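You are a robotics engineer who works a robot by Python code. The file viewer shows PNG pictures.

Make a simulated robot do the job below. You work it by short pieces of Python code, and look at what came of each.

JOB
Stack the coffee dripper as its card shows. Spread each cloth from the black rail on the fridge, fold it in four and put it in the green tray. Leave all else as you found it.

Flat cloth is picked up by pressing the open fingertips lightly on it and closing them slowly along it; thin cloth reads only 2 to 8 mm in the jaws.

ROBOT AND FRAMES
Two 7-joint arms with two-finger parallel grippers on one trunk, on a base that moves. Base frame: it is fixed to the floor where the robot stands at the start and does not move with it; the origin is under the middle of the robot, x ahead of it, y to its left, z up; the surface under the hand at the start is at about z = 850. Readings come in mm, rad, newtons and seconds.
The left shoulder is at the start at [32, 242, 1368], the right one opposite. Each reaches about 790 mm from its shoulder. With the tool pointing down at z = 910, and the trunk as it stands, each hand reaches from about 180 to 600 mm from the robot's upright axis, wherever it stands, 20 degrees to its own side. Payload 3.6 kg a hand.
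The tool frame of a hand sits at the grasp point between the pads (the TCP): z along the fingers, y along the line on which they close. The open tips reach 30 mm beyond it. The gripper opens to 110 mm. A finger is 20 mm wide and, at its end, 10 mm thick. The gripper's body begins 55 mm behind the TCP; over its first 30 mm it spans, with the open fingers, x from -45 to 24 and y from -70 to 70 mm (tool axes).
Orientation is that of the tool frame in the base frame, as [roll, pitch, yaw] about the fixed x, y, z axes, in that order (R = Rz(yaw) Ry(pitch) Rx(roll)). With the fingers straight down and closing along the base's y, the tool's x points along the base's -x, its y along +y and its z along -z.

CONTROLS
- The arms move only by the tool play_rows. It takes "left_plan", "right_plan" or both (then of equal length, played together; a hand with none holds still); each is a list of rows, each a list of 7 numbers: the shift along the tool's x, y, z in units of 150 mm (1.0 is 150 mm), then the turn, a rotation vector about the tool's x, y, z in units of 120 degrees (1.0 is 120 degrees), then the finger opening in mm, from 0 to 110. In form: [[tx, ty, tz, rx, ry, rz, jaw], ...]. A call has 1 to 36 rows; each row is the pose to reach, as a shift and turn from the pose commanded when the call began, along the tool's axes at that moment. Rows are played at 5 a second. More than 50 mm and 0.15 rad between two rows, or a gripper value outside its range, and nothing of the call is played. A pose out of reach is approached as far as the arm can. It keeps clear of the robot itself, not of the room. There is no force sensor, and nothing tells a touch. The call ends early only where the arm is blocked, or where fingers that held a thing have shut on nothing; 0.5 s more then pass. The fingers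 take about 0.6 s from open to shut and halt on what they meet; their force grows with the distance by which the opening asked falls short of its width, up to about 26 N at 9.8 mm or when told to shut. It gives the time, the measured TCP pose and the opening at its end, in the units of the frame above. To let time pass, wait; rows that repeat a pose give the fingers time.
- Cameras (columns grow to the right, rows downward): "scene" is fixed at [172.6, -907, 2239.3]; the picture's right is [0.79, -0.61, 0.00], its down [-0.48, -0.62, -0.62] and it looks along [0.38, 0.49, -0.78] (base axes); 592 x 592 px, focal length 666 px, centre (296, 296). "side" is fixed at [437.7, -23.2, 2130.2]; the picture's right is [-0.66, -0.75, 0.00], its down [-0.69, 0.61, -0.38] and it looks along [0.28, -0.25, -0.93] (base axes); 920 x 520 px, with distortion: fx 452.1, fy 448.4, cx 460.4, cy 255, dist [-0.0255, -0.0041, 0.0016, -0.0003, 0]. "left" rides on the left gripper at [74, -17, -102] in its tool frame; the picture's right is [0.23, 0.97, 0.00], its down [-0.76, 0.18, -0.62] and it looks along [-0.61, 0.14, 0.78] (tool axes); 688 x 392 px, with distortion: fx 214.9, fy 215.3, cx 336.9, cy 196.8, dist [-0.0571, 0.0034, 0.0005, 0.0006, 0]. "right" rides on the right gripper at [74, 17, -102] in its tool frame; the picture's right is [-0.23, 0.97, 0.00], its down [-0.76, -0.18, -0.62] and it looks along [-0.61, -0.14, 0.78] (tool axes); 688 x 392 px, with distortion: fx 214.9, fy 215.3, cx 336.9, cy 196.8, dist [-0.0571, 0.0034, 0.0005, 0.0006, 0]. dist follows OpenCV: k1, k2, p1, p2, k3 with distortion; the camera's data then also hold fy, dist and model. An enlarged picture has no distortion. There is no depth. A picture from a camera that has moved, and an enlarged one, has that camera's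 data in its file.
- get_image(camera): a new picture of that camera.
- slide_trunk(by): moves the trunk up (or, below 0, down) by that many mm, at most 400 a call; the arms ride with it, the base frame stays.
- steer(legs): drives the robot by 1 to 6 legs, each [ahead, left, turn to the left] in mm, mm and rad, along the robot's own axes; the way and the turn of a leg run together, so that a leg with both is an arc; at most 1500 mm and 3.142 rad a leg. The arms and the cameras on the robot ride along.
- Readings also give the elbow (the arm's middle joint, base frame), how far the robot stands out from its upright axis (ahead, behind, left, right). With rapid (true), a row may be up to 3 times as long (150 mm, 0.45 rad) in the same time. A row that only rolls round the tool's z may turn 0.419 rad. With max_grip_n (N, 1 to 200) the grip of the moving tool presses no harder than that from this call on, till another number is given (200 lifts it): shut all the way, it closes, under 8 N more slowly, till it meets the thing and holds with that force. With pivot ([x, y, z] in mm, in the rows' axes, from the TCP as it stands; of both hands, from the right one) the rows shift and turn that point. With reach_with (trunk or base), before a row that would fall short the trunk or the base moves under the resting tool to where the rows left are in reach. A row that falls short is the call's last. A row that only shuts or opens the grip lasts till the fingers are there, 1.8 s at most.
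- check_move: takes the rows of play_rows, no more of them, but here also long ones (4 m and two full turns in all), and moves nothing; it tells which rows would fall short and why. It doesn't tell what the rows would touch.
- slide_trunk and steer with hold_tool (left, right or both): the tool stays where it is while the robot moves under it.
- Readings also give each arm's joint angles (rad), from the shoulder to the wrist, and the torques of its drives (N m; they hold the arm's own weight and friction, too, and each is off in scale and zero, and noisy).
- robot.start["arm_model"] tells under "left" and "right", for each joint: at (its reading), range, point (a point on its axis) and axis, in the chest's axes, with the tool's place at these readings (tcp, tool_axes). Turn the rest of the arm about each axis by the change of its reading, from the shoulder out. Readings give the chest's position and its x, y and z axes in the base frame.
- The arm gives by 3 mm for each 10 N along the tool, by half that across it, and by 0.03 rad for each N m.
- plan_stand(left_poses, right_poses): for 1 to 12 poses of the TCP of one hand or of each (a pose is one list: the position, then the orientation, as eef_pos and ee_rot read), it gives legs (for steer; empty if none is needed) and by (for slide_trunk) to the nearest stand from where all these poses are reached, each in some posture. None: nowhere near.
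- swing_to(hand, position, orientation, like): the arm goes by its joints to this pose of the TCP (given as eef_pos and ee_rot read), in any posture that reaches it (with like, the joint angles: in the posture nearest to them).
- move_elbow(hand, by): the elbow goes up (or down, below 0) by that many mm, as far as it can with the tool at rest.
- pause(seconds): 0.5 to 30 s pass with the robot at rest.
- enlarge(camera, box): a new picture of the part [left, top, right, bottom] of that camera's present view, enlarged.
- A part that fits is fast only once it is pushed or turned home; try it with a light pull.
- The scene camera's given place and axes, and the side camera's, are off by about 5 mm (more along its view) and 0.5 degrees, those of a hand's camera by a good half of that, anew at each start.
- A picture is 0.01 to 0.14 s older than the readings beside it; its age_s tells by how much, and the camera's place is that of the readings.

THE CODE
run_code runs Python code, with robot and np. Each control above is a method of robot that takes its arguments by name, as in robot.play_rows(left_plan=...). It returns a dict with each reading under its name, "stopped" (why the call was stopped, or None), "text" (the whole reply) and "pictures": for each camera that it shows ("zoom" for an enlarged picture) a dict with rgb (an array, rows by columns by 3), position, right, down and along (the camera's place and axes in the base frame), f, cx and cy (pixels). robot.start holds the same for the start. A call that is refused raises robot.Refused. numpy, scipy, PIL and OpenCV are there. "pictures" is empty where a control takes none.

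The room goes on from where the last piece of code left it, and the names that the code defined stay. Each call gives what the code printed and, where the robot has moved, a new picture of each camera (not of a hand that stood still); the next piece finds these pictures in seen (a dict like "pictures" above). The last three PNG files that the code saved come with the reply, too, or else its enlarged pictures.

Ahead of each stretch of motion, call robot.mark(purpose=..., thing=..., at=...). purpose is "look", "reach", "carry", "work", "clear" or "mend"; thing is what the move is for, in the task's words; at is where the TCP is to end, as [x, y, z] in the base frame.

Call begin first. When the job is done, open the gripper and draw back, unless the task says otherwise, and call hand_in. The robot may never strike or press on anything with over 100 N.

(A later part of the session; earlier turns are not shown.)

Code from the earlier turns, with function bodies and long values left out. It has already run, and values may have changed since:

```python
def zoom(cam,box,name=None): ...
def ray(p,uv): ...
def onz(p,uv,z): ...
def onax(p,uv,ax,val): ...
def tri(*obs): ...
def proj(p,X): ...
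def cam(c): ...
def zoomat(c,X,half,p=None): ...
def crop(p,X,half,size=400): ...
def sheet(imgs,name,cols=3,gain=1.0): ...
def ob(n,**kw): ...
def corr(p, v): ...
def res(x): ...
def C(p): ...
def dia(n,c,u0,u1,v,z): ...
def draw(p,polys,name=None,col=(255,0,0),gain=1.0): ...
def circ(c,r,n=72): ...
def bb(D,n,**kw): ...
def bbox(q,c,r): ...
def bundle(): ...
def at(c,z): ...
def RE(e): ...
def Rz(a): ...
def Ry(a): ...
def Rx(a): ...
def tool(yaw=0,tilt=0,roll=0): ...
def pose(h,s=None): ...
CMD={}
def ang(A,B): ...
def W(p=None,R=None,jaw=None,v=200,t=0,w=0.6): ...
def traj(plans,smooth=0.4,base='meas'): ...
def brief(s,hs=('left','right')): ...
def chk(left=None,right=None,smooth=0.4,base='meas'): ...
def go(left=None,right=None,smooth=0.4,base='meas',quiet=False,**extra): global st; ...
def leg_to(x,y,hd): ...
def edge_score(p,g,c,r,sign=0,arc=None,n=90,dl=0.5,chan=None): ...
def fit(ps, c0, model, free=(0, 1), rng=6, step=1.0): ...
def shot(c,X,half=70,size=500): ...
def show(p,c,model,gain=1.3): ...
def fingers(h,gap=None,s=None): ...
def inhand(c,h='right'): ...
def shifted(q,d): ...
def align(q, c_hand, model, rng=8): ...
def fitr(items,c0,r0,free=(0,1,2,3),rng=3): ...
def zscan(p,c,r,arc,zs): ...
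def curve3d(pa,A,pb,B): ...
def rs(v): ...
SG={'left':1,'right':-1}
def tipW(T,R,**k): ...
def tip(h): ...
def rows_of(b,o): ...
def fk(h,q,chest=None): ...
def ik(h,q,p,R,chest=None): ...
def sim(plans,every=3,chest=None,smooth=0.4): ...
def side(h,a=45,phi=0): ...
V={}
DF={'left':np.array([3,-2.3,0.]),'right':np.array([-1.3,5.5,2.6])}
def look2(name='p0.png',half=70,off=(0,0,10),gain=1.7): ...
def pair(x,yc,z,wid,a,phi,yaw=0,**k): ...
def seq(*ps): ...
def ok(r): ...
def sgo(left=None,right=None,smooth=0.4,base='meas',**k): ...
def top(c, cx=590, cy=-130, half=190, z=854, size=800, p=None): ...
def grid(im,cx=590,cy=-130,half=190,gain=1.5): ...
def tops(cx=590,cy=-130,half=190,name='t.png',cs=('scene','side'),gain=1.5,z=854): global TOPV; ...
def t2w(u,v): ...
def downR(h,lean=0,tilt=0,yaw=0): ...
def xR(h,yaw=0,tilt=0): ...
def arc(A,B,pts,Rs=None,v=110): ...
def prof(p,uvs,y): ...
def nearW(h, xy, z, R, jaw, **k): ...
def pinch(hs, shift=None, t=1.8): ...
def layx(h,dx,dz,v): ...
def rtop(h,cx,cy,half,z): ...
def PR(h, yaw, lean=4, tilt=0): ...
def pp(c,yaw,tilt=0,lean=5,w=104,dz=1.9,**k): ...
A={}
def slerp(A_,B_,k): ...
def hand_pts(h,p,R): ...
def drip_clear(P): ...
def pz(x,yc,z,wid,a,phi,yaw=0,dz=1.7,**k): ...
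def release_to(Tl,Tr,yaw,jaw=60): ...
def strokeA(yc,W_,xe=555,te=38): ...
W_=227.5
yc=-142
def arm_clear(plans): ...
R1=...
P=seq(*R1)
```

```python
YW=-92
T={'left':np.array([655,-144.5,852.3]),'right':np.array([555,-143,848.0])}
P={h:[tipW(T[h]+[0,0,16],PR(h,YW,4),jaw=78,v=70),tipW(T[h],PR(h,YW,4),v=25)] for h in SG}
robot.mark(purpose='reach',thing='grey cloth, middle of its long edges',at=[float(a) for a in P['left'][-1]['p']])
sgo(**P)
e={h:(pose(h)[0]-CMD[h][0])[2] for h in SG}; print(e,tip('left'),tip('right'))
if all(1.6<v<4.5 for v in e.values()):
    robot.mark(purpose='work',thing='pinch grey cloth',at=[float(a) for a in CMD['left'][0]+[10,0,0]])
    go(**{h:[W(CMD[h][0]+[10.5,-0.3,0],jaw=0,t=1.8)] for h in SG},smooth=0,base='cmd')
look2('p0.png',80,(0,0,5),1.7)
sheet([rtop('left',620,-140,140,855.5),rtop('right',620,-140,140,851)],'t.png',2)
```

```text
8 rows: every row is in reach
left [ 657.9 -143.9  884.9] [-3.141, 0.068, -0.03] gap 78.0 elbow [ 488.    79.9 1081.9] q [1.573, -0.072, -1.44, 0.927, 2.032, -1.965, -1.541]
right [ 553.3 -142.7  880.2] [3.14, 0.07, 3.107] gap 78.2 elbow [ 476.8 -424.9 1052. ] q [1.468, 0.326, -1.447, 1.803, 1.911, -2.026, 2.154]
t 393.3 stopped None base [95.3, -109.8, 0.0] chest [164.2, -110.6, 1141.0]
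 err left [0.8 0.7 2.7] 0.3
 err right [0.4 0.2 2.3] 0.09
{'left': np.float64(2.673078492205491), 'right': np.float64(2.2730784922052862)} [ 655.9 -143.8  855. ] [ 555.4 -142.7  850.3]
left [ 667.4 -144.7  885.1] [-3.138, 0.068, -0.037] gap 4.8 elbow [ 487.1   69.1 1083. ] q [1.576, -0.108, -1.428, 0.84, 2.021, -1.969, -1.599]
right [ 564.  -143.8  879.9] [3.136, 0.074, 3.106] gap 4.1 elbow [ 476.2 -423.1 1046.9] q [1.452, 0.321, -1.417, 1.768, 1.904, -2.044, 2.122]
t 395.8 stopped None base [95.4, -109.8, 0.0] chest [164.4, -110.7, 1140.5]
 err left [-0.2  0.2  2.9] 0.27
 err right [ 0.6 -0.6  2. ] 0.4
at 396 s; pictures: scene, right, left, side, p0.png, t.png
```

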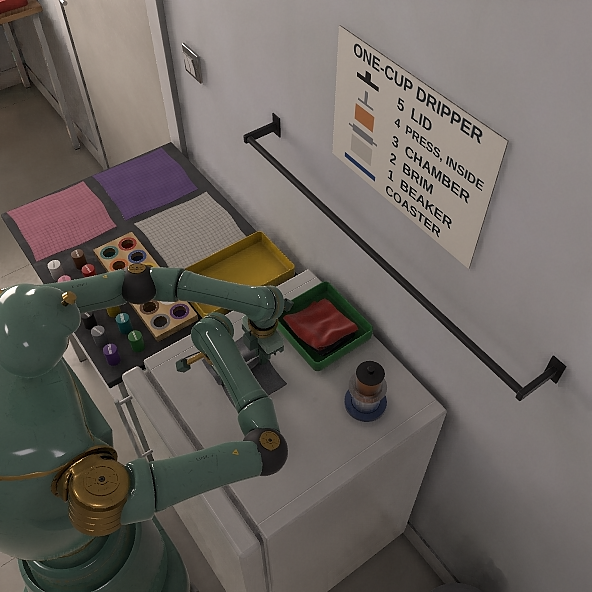

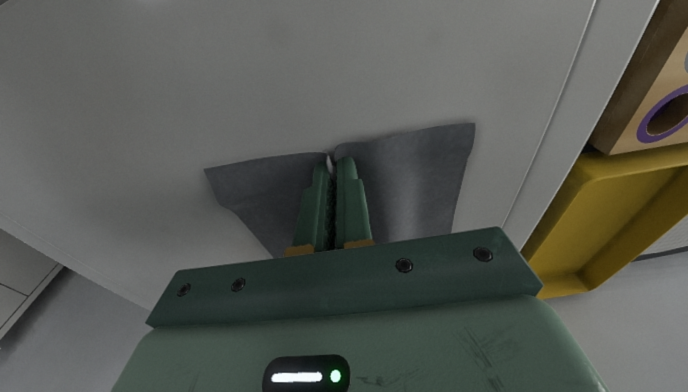

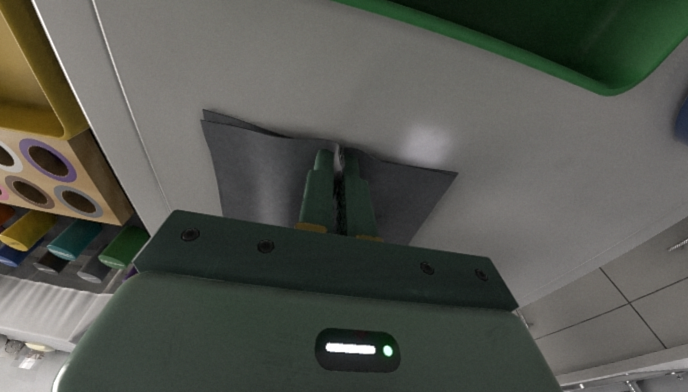

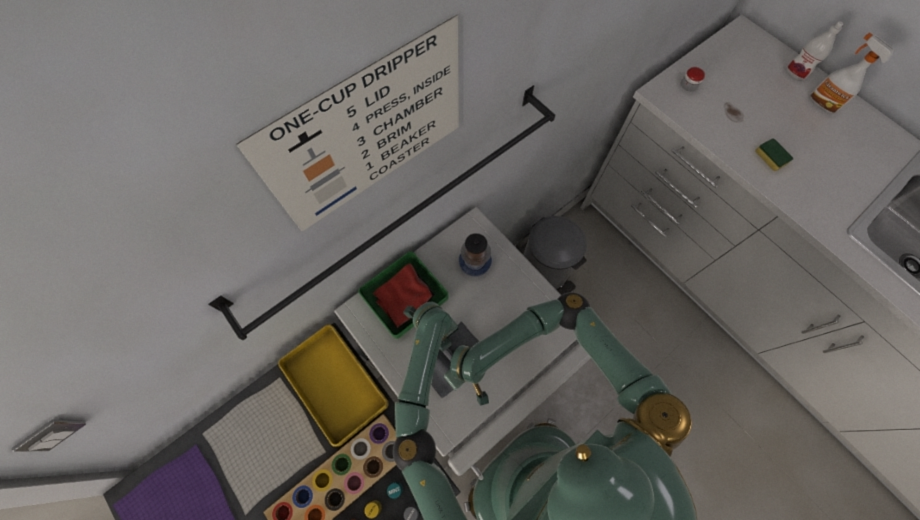

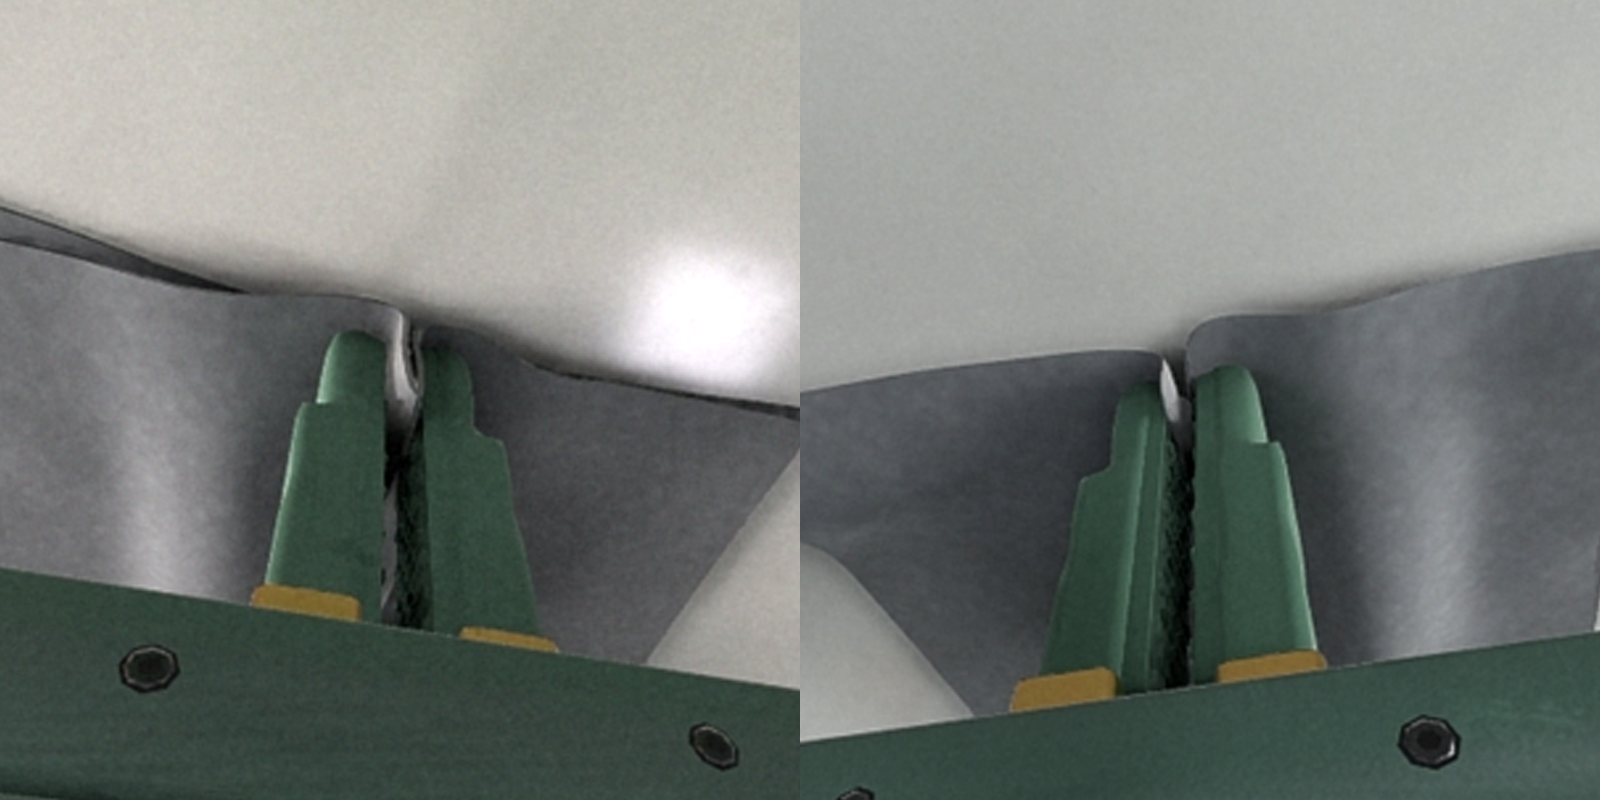

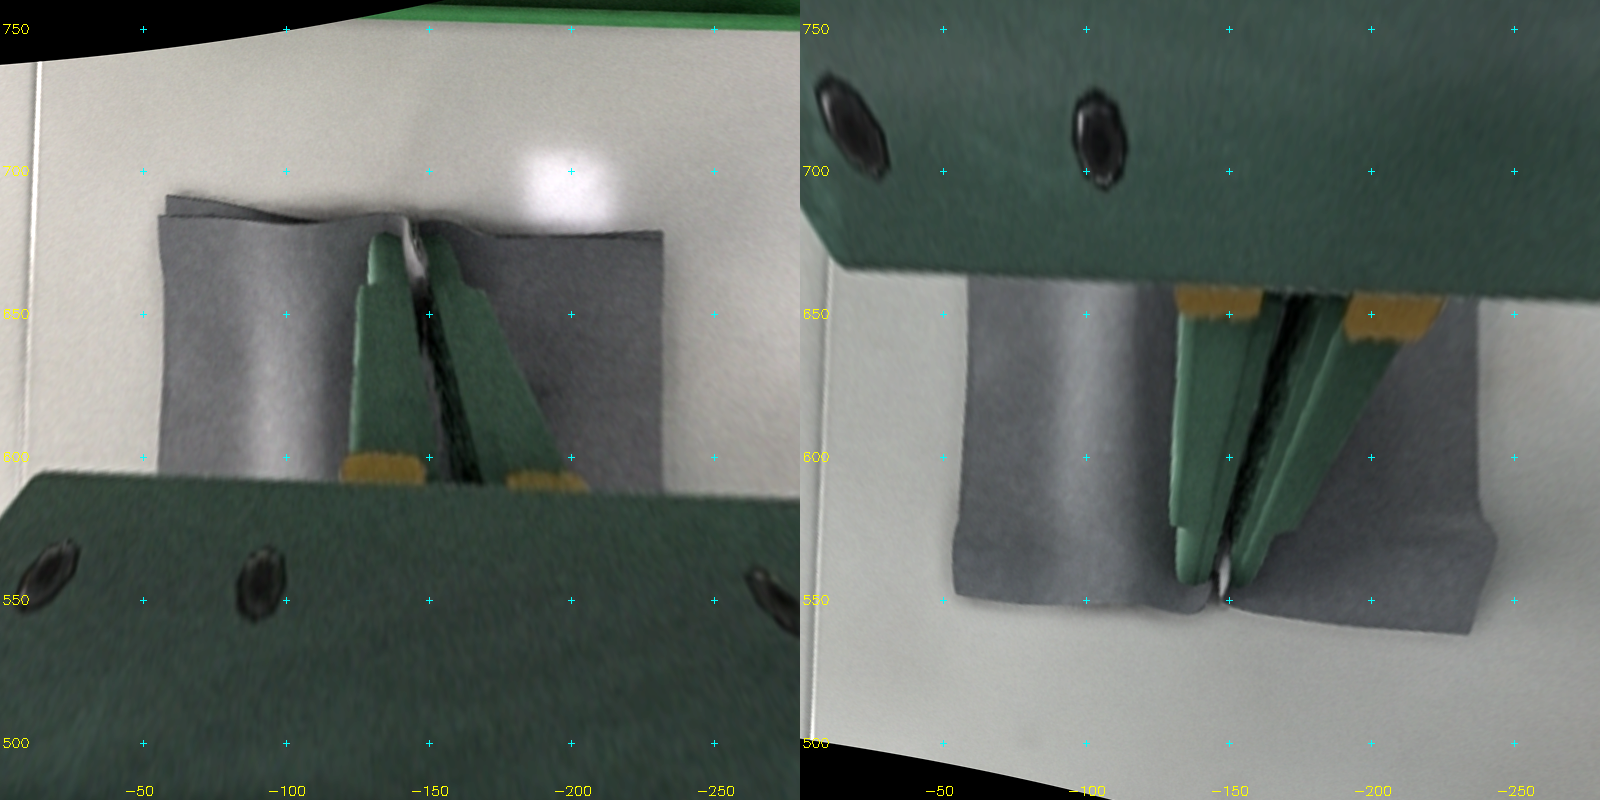

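```python
w2=99.8
Cy=[pp([615.3,-144.2,895],-91.5,0,4,w2,2.4,v=60),pp([617,-144,955],-86,0,4,w2,2.2,v=110),pp([625,-143,990],-55,3,4,w2,2,v=130),pp([670,-155,1003],-28,22,4,w2,2,v=140),pp([735,-160,1005],-6,38,4,w2,2,v=140),
    pp([810,-162,1003],-1.5,53,4,w2,2,v=130),pp([905,-162,1000],-1.5,62,4,w2,2,v=110)]
Pall=seq(*Cy); print(drip_clear(Pall),arm_clear(Pall)); sim(Pall,5); r=chk(**Pall)
P=seq(*Cy[:5])
if ok(r):
    robot.mark(purpose='work',thing='fold grey cloth in four',at=[float(a) for a in P['left'][-1]['p']])
    go(**P)
    X=np.array([735,-160,955.])
    for c in ('scene','side'): A[c,'H']=shot(c,X+[40,0,-20],150,800)
    for h in SG: V[h]=shot(h,X+[0,SG[h]*40,0],100,800)
    sheet([A['scene','H']['rgb'],A['side','H']['rgb'],V['left']['rgb'],V['right']['rgb']],'p1.png',2,1.6)
```

```text
{'left': 153, 'right': 53} {'left': 221, 'right': 147}
l 0 [ 667. -145.  888.] q 1.58 -0.11 -1.43 0.84 2.03 -1.97 -1.60 el [ 486.   69. 1085.] wr [ 680. -146. 1078.] 
l 5 [ 668. -143.  957.] q 1.71 -0.09 -1.40 0.87 2.20 -2.11 -1.44 el [ 491.   75. 1124.] wr [ 681. -143. 1147.] 
l 10 [ 667. -118. 1014.] q 1.83 0.05 -1.45 1.04 2.34 -2.07 -0.94 el [ 495.  119. 1163.] wr [ 675. -105. 1204.] 
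l 15 [ 682. -105. 1031.] q 1.84 0.26 -1.45 1.39 2.01 -1.70 -0.50 el [ 491.  183. 1165.] wr [ 636.  -63. 1210.] 
l 20 [ 728. -107. 1030.] q 1.85 0.26 -1.56 1.50 1.49 -1.51 0.06 el [ 491.  183. 1163.] wr [ 611.  -81. 1177.] 
l 25 [ 837. -109. 1019.] q 1.75 0.10 -1.61 1.10 0.98 -1.15 -0.01 el [ 497.  134. 1132.] wr [ 677.  -92. 1120.] 
l 28 [ 880. -109. 1016.] q 1.73 -0.01 -1.63 0.80 0.89 -0.93 -0.14 el [ 495.   98. 1124.] wr [ 713.  -92. 1105.] 
r 0 [ 564. -144.  883.] q 1.46 0.32 -1.42 1.77 1.91 -2.05 2.12 el [ 476. -423. 1049.] wr [ 550. -144. 1073.] 
r 5 [ 564. -145.  953.] q 1.63 0.33 -1.39 1.79 2.13 -2.13 2.14 el [ 486. -425. 1100.] wr [ 551. -146. 1142.] 
r 10 [ 578. -166. 1010.] q 1.69 0.36 -1.28 1.77 2.31 -2.31 1.72 el [ 485. -435. 1124.] wr [ 562. -166. 1200.] 
r 15 [ 626. -191. 1027.] q 1.63 0.34 -1.18 1.75 2.16 -2.54 1.25 el [ 485. -431. 1107.] wr [ 567. -172. 1206.] 
r 20 [ 717. -210. 1026.] q 1.25 0.23 -0.75 1.71 1.27 -2.30 0.15 el [ 463. -404. 1005.] wr [ 596. -210. 1173.] 
r 25 [ 834. -213. 1015.] q 1.31 0.24 -0.87 1.34 0.70 -1.42 -0.37 el [ 470. -404. 1020.] wr [ 673. -222. 1116.] 
r 28 [ 877. -213. 1012.] q 1.38 0.18 -0.92 1.09 0.58 -1.16 -0.46 el [ 478. -384. 1036.] wr [ 709. -222. 1101.] 
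29 rows: every row is in reach
left [ 723.2 -105.7 1027.5] [2.478, 0.061, 1.426] gap 4.8 elbow [ 490.8  185.1 1169. ] q [1.874, 0.265, -1.585, 1.522, 1.522, -1.504, 0.087]
right [ 712.2 -208.4 1024.6] [-2.48, 0.052, -1.628] gap 3.8 elbow [ 471.8 -437.1 1045. ] q [1.403, 0.353, -0.965, 1.723, 1.405, -2.162, 0.236]
t 401.0 stopped None base [95.4, -109.9, 0.0] chest [165.5, -110.6, 1139.6]
 err left [ 1.1  0.7 -3.1] 0.38
 err right [ 1.   1.4 -2. ] 0.36
at 402 s; pictures: scene, right, left, side, p1.png
```

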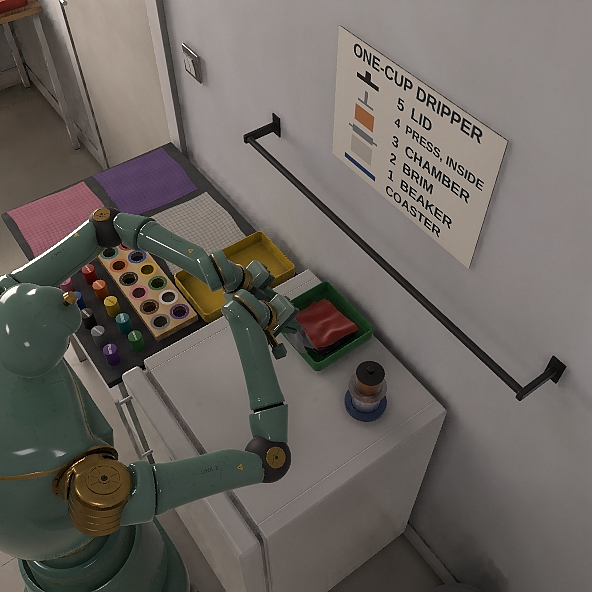

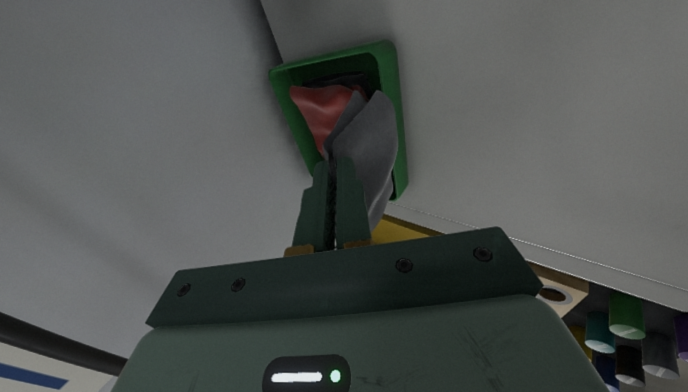

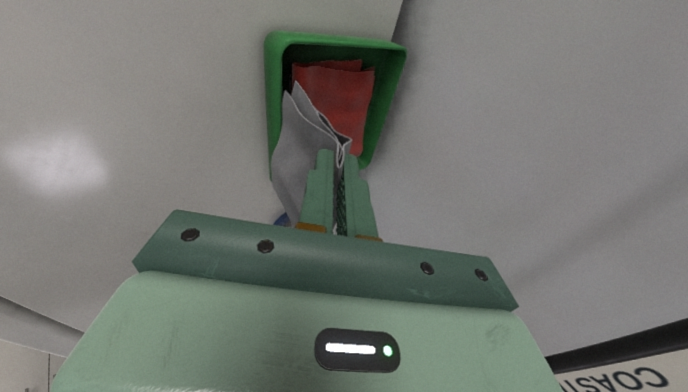

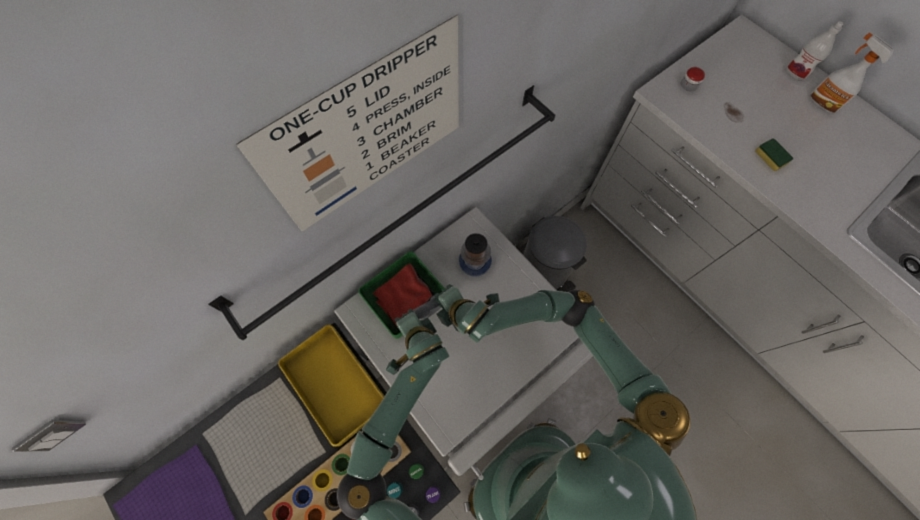

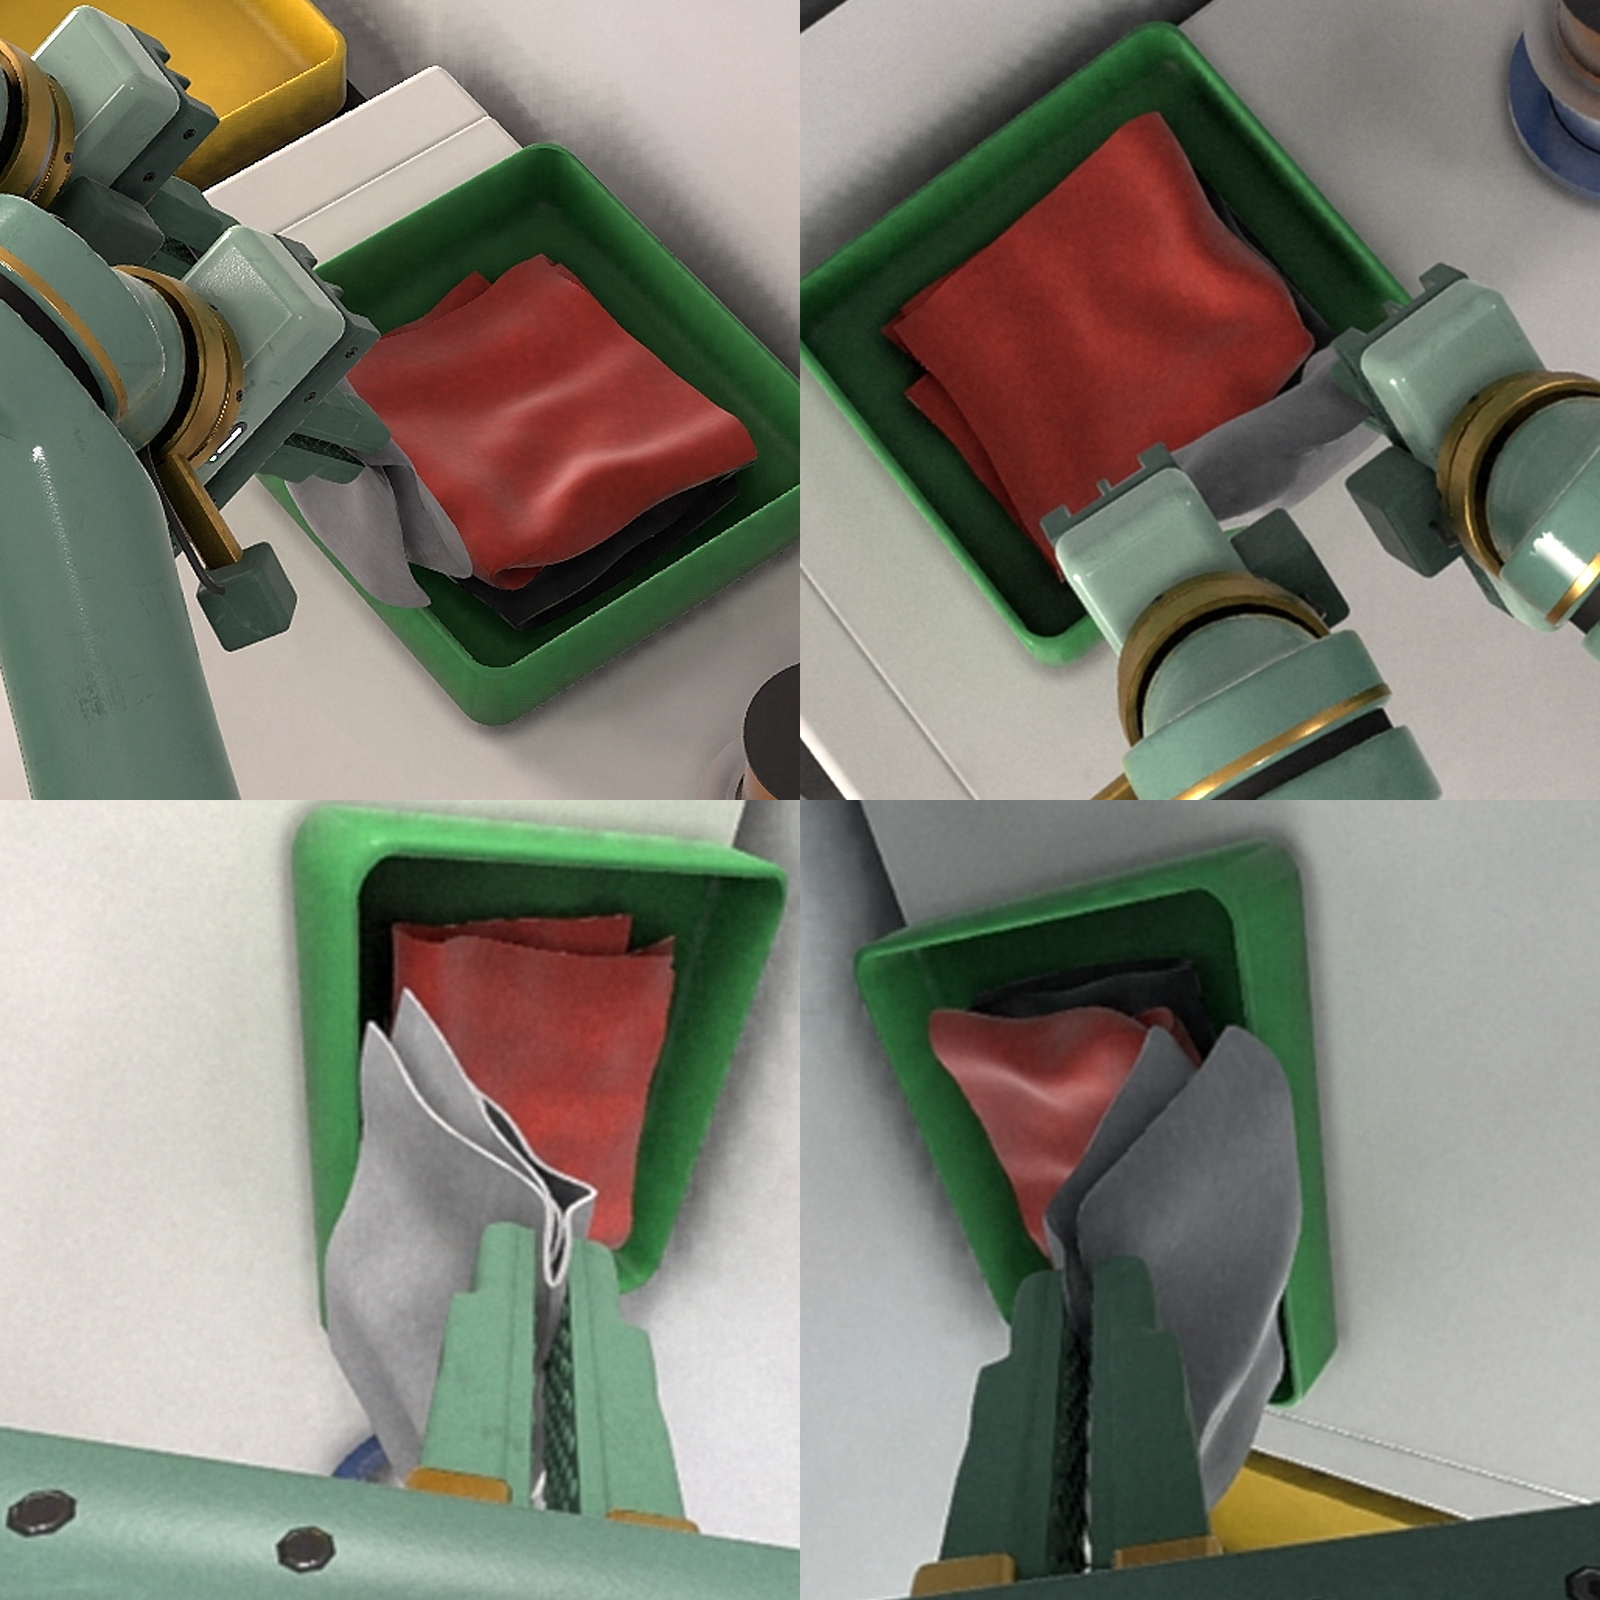

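```python
print(tri((shifted(A['scene','H'],DF['right']),(430,603)),(V['right'],(430,226))))
print(tri((shifted(A['scene','H'],DF['right']),(468,574)),(V['right'],(355,226))))
print(tip('left'),tip('right'))
for nm,a,b in (('red far-left',(543,254),(96,326)),('red far-right',(756,458),(357,112)),('red near-right',(497,585),(512,338)),('red ridge',(570,462),(395,275)),('red low corner',(476,270),(105,390))):
    print(nm,tri((A['scene','H'],a),(A['side','H'],b)))
print(tri((shifted(A['side','H'],DF['left']),(96,326)),(V['left'],(673,155))))
pl=V['left']
for uv in ((371,221),(406,189)):
    print([onz(pl,uv,z).round() for z in (905,915,925)])
```

```text
(array([ 752.1, -228.1,  903.4]), array([2.3, 2.3]))
(array([ 764.7, -235. ,  919. ]), array([2.2, 2.2]))
[ 741.3 -109.8 1003.9] [ 730.7 -208.2 1001. ]
red far-left (array([908.9, -99.9, 873.3]), array([0.4, 0.4]))
red far-right (array([ 905.3, -234.3,  882.9]), array([0.8, 0.8]))
red near-right (array([ 788.9, -218.6,  883.7]), array([1.4, 1.4]))
red ridge (array([ 837.8, -199.4,  898.5]), array([0.9, 0.9]))
red low corner (array([886.3, -86.3, 867.8]), array([0.6, 0.6]))
(array([905.8, -98.4, 871.4]), array([0.9, 0.9]))
[array([755., -97., 905.]), array([750., -93., 915.]), array([745., -88., 925.])]
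[array([766., -90., 905.]), array([760., -86., 915.]), array([755., -82., 925.])]
at 402 s; pictures: none, as the robot has not moved
```

```python
yc=-163
P=seq(pp([810,yc,1006],-2,53,4,w2,2,v=130),pp([880,yc,1003],-2.5,61,4,w2,2,v=130),pp([918,yc,995],-3,64,4,w2,2,v=80))
print(drip_clear(P),arm_clear(P)); sim(P,5)
robot.mark(purpose='carry',thing='grey cloth to the green tray',at=[float(a) for a in P['left'][-1]['p']])
sgo(**P)
X=np.array([925,yc,925.])
for c in ('scene','side'): A[c,'H']=shot(c,X,120,800)
for h in SG: V[h]=shot(h,X+[0,SG[h]*40,10],90,800)
sheet([A['scene','H']['rgb'],A['side','H']['rgb'],V['left']['rgb'],V['right']['rgb']],'p1.png',2,1.8)
```

```text
{'left': 202, 'right': 52} {'left': 236, 'right': 176}
l 0 [ 729. -106. 1027.] q 1.87 0.26 -1.59 1.51 1.48 -1.49 0.09 el [ 492.  183. 1167.] wr [ 611.  -81. 1174.] 
l 5 [ 842. -110. 1021.] q 1.76 0.10 -1.64 1.09 0.95 -1.11 -0.01 el [ 498.  135. 1134.] wr [ 680.  -90. 1117.] 
l 9 [ 894. -110. 1010.] q 1.72 -0.05 -1.66 0.70 0.86 -0.80 -0.20 el [ 494.   86. 1119.] wr [ 724.  -88. 1093.] 
r 0 [ 719. -209. 1024.] q 1.40 0.35 -0.96 1.71 1.35 -2.12 0.19 el [ 471. -437. 1043.] wr [ 598. -211. 1171.] 
r 5 [ 838. -214. 1017.] q 1.39 0.29 -1.02 1.33 0.72 -1.37 -0.26 el [ 475. -417. 1039.] wr [ 674. -220. 1113.] 
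r 9 [ 888. -214. 1006.] q 1.44 0.19 -1.08 1.03 0.56 -1.08 -0.35 el [ 484. -385. 1051.] wr [ 718. -218. 1089.] 
10 rows: every row is in reach
left [ 893.2 -108.8 1010. ] [2.025, 0.028, 1.458] gap 4.8 elbow [ 494.    88.1 1119.1] q [1.717, -0.045, -1.662, 0.709, 0.859, -0.812, -0.19]
right [ 887.8 -212.9 1006. ] [-2.025, 0.032, -1.562] gap 3.8 elbow [ 484.  -385.1 1051. ] q [1.442, 0.188, -1.072, 1.031, 0.562, -1.086, -0.342]
t 404.4 stopped None base [95.3, -109.9, 0.0] chest [165.4, -110.4, 1140.0]
 err left [-0.7  0.9 -0.1] 0.21
 err right [-0.6  0.6 -0.1] 0.14
at 407 s; pictures: scene, right, left, side, p1.png
```

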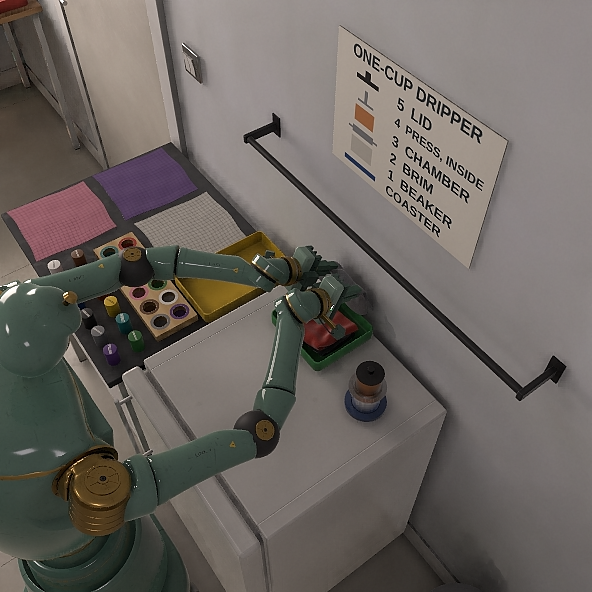

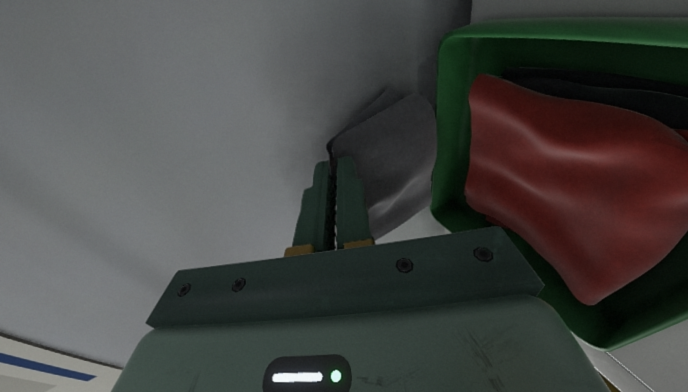

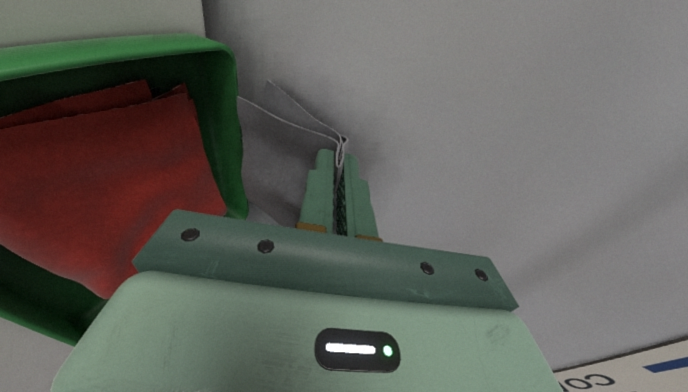

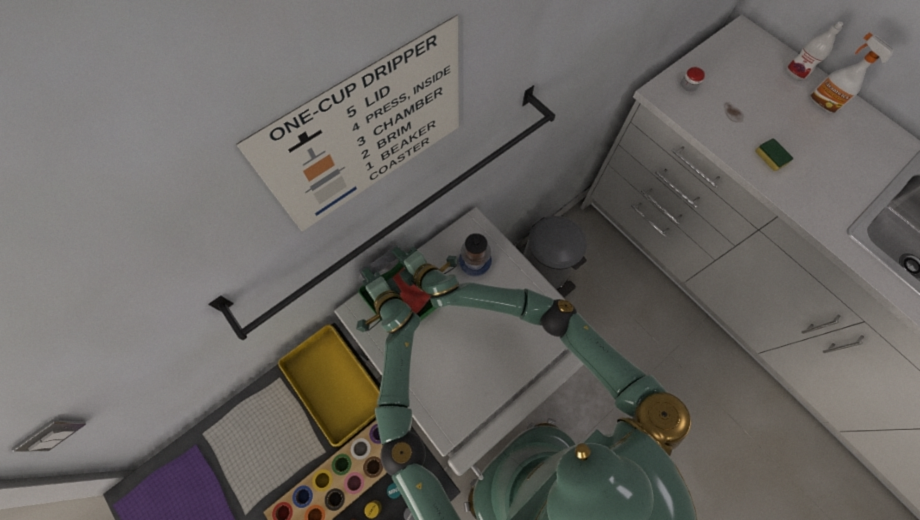

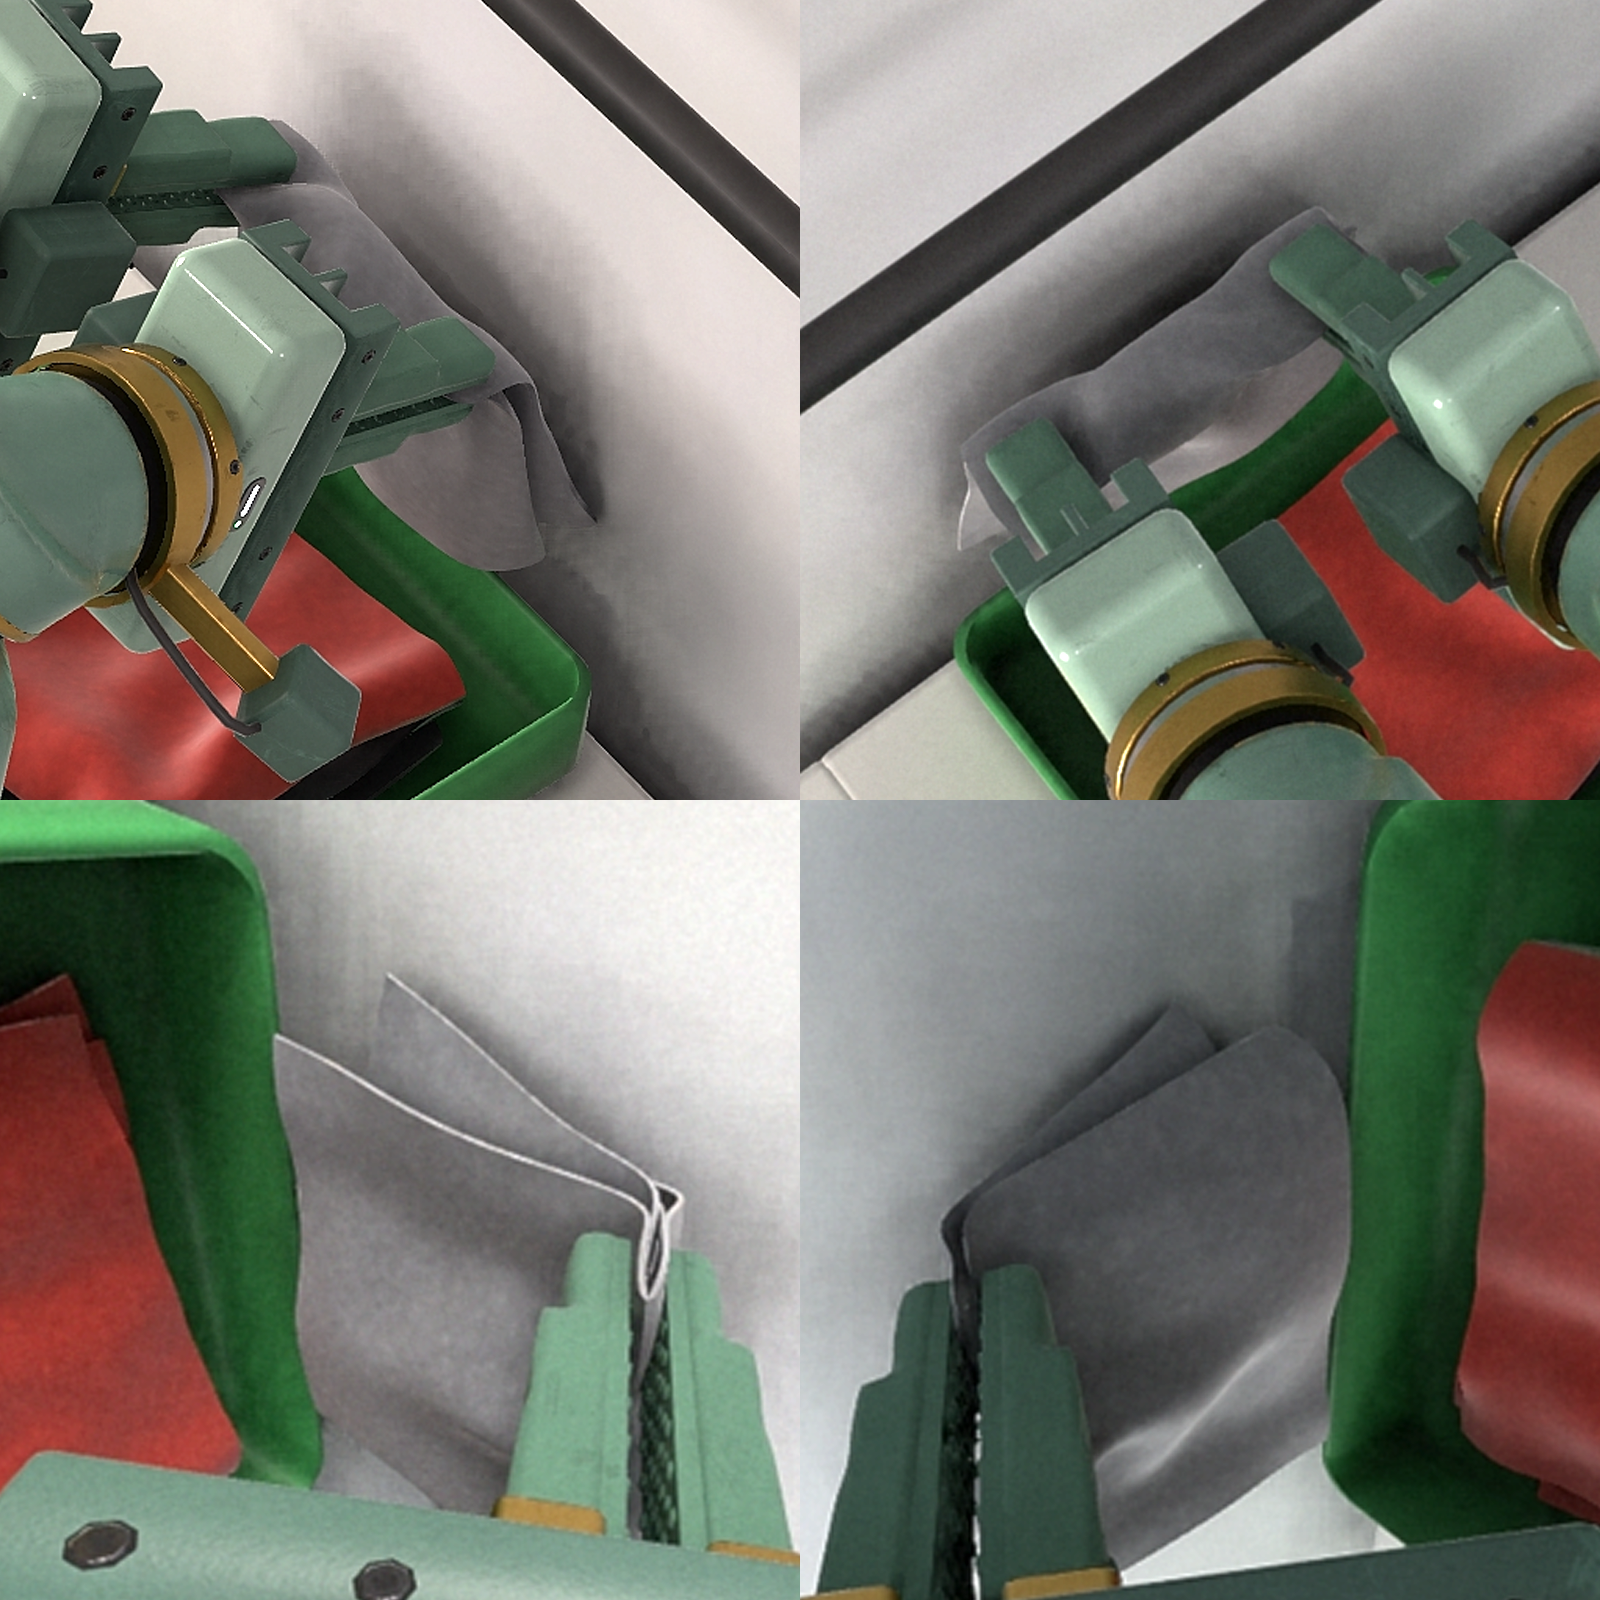

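```python
print('nearL',tri((shifted(A['side','H'],DF['left']),(158,549)),(V['left'],(275,236))))
print('nearR',tri((shifted(A['scene','H'],DF['right']),(543,560)),(V['right'],(470,227))))
print('farR',tri((shifted(A['scene','H'],DF['right']),(596,520)),(V['right'],(372,204))))
print('rimL',[onz(V['left'],uv,886).round() for uv in ((262,100),(272,200))])
print('rimR',[onz(V['right'],uv,883).round() for uv in ((560,100),(552,250))])
print('hem side',[[onz(A['side','H'],uv,z).round() for z in (895,905,915)] for uv in ((378,482),(450,452),(520,385))])
print('hem left',[[onz(V['left'],uv,z).round() for z in (895,905,915)] for uv in ((298,400),(298,540),(320,620))])
print('hem right',[[onz(V['right'],uv,z).round() for z in (892,902,912)] for uv in ((535,270),(552,380),(535,520),(527,600))])
print(tip('left'),tip('right'))
```

```text
nearL (array([944.6, -92.7, 898.5]), array([13.9, 13.9]))
nearR (array([ 948.9, -227.1,  895.5]), array([2.7, 2.7]))
farR (array([ 959.8, -236.7,  914.9]), array([3.6, 3.6]))
rimL [array([944., -79., 886.]), array([943., -99., 886.])]
rimR [array([ 934., -252.,  883.]), array([ 935., -222.,  883.])]
hem side [[array([ 933., -150.,  895.]), array([ 929., -149.,  905.]), array([ 925., -148.,  915.])], [array([ 926., -172.,  895.]), array([ 922., -171.,  905.]), array([ 918., -170.,  915.])], [array([ 928., -202.,  895.]), array([ 925., -201.,  905.]), array([ 921., -199.,  915.])]]
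hem left [[array([ 935., -144.,  895.]), array([ 926., -136.,  905.]), array([ 917., -127.,  915.])], [array([ 929., -189.,  895.]), array([ 920., -177.,  905.]), array([ 911., -165.,  915.])], [array([ 933., -228.,  895.]), array([ 924., -214.,  905.]), array([ 915., -199.,  915.])]]
hem right [[array([ 931., -221.,  892.]), array([ 921., -227.,  902.]), array([ 911., -232.,  912.])], [array([ 924., -197.,  892.]), array([ 915., -203.,  902.]), array([ 905., -210.,  912.])], [array([ 927., -154.,  892.]), array([ 918., -164.,  902.]), array([ 908., -174.,  912.])], [array([ 929., -123.,  892.]), array([ 919., -135.,  902.]), array([ 910., -148.,  912.])]]
[ 919.9 -112.2  996.8] [ 914.8 -212.2  992.8]
at 407 s; pictures: none, as the robot has not moved
```

```python
Ly=[pp([923,yc,988],-3,65,4,w2,2,v=40),pp([921,yc,977],-3,64,4,w2,2,v=40),pp([900,yc,970],-3,60,4,w2,2,v=70),pp([880,yc,957],-2.5,56,4,w2,2,v=80),pp([858,yc,938],-2,52,4,w2,2,v=80),pp([837,yc,919],-2,48,4,w2,2,v=70),pp([818,yc,905],-1.5,46,4,w2,2,v=50)]
P=seq(*Ly); print(drip_clear(P),arm_clear(P)); sim(P,5)
d=drip_clear(P)
if min(d.values())>=25:
    robot.mark(purpose='carry',thing='grey cloth into the green tray',at=[float(a) for a in P['left'][-1]['p']])
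    sgo(**P)
    X=np.array([860,yc,890.])
    for c in ('scene','side'): A[c,'H']=shot(c,X,120,800)
    for h in SG: V[h]=shot(h,X+[0,SG[h]*50,0],90,800)
    sheet([A['scene','H']['rgb'],A['side','H']['rgb'],V['left']['rgb'],V['right']['rgb']],'p1.png',2,1.8)
```

```text
{'left': 199, 'right': 47} {'left': 202, 'right': 146}
l 0 [ 894. -109. 1008.] q 1.71 -0.06 -1.66 0.69 0.85 -0.80 -0.19 el [ 494.   85. 1118.] wr [ 725.  -87. 1091.] 
l 5 [ 867. -110.  981.] q 1.69 0.01 -1.65 0.86 0.94 -0.94 -0.15 el [ 496.  106. 1112.] wr [ 707.  -89. 1082.] 
l 10 [ 813. -110.  939.] q 1.66 0.10 -1.64 1.10 1.08 -1.16 -0.04 el [ 496.  133. 1102.] wr [ 673.  -92. 1066.] 
l 13 [ 798. -110.  928.] q 1.65 0.12 -1.65 1.16 1.09 -1.21 0.02 el [ 495.  140. 1098.] wr [ 662.  -94. 1059.] 
r 0 [ 889. -213. 1004.] q 1.44 0.18 -1.08 1.02 0.55 -1.07 -0.34 el [ 484. -384. 1051.] wr [ 718. -217. 1087.] 
r 5 [ 862. -214.  977.] q 1.38 0.23 -1.06 1.14 0.66 -1.21 -0.33 el [ 477. -398. 1035.] wr [ 701. -219. 1078.] 
r 10 [ 810. -214.  935.] q 1.29 0.30 -1.03 1.34 0.84 -1.43 -0.27 el [ 463. -420. 1011.] wr [ 669. -223. 1063.] 
r 13 [ 795. -214.  924.] q 1.26 0.32 -1.03 1.40 0.87 -1.47 -0.24 el [ 458. -426. 1003.] wr [ 659. -224. 1056.] 
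14 rows: every row is in reach
left [ 798.4 -110.5  927.9] [2.335, 0.045, 1.489] gap 4.8 elbow [ 495.   139.7 1099.1] q [1.655, 0.122, -1.653, 1.168, 1.094, -1.204, 0.016]
right [ 794.7 -214.8  923.9] [-2.337, 0.045, -1.545] gap 3.8 elbow [ 459.  -429.1 1005.1] q [1.271, 0.328, -1.049, 1.401, 0.874, -1.473, -0.234]
t 410.1 stopped None base [95.4, -109.9, 0.0] chest [165.5, -110.6, 1139.8]
 err left [ 0.6 -0.   0.1] 0.39
 err right [-0.4 -0.4  0.1] 0.22
at 410 s; pictures: scene, right, left, side, p1.png
```

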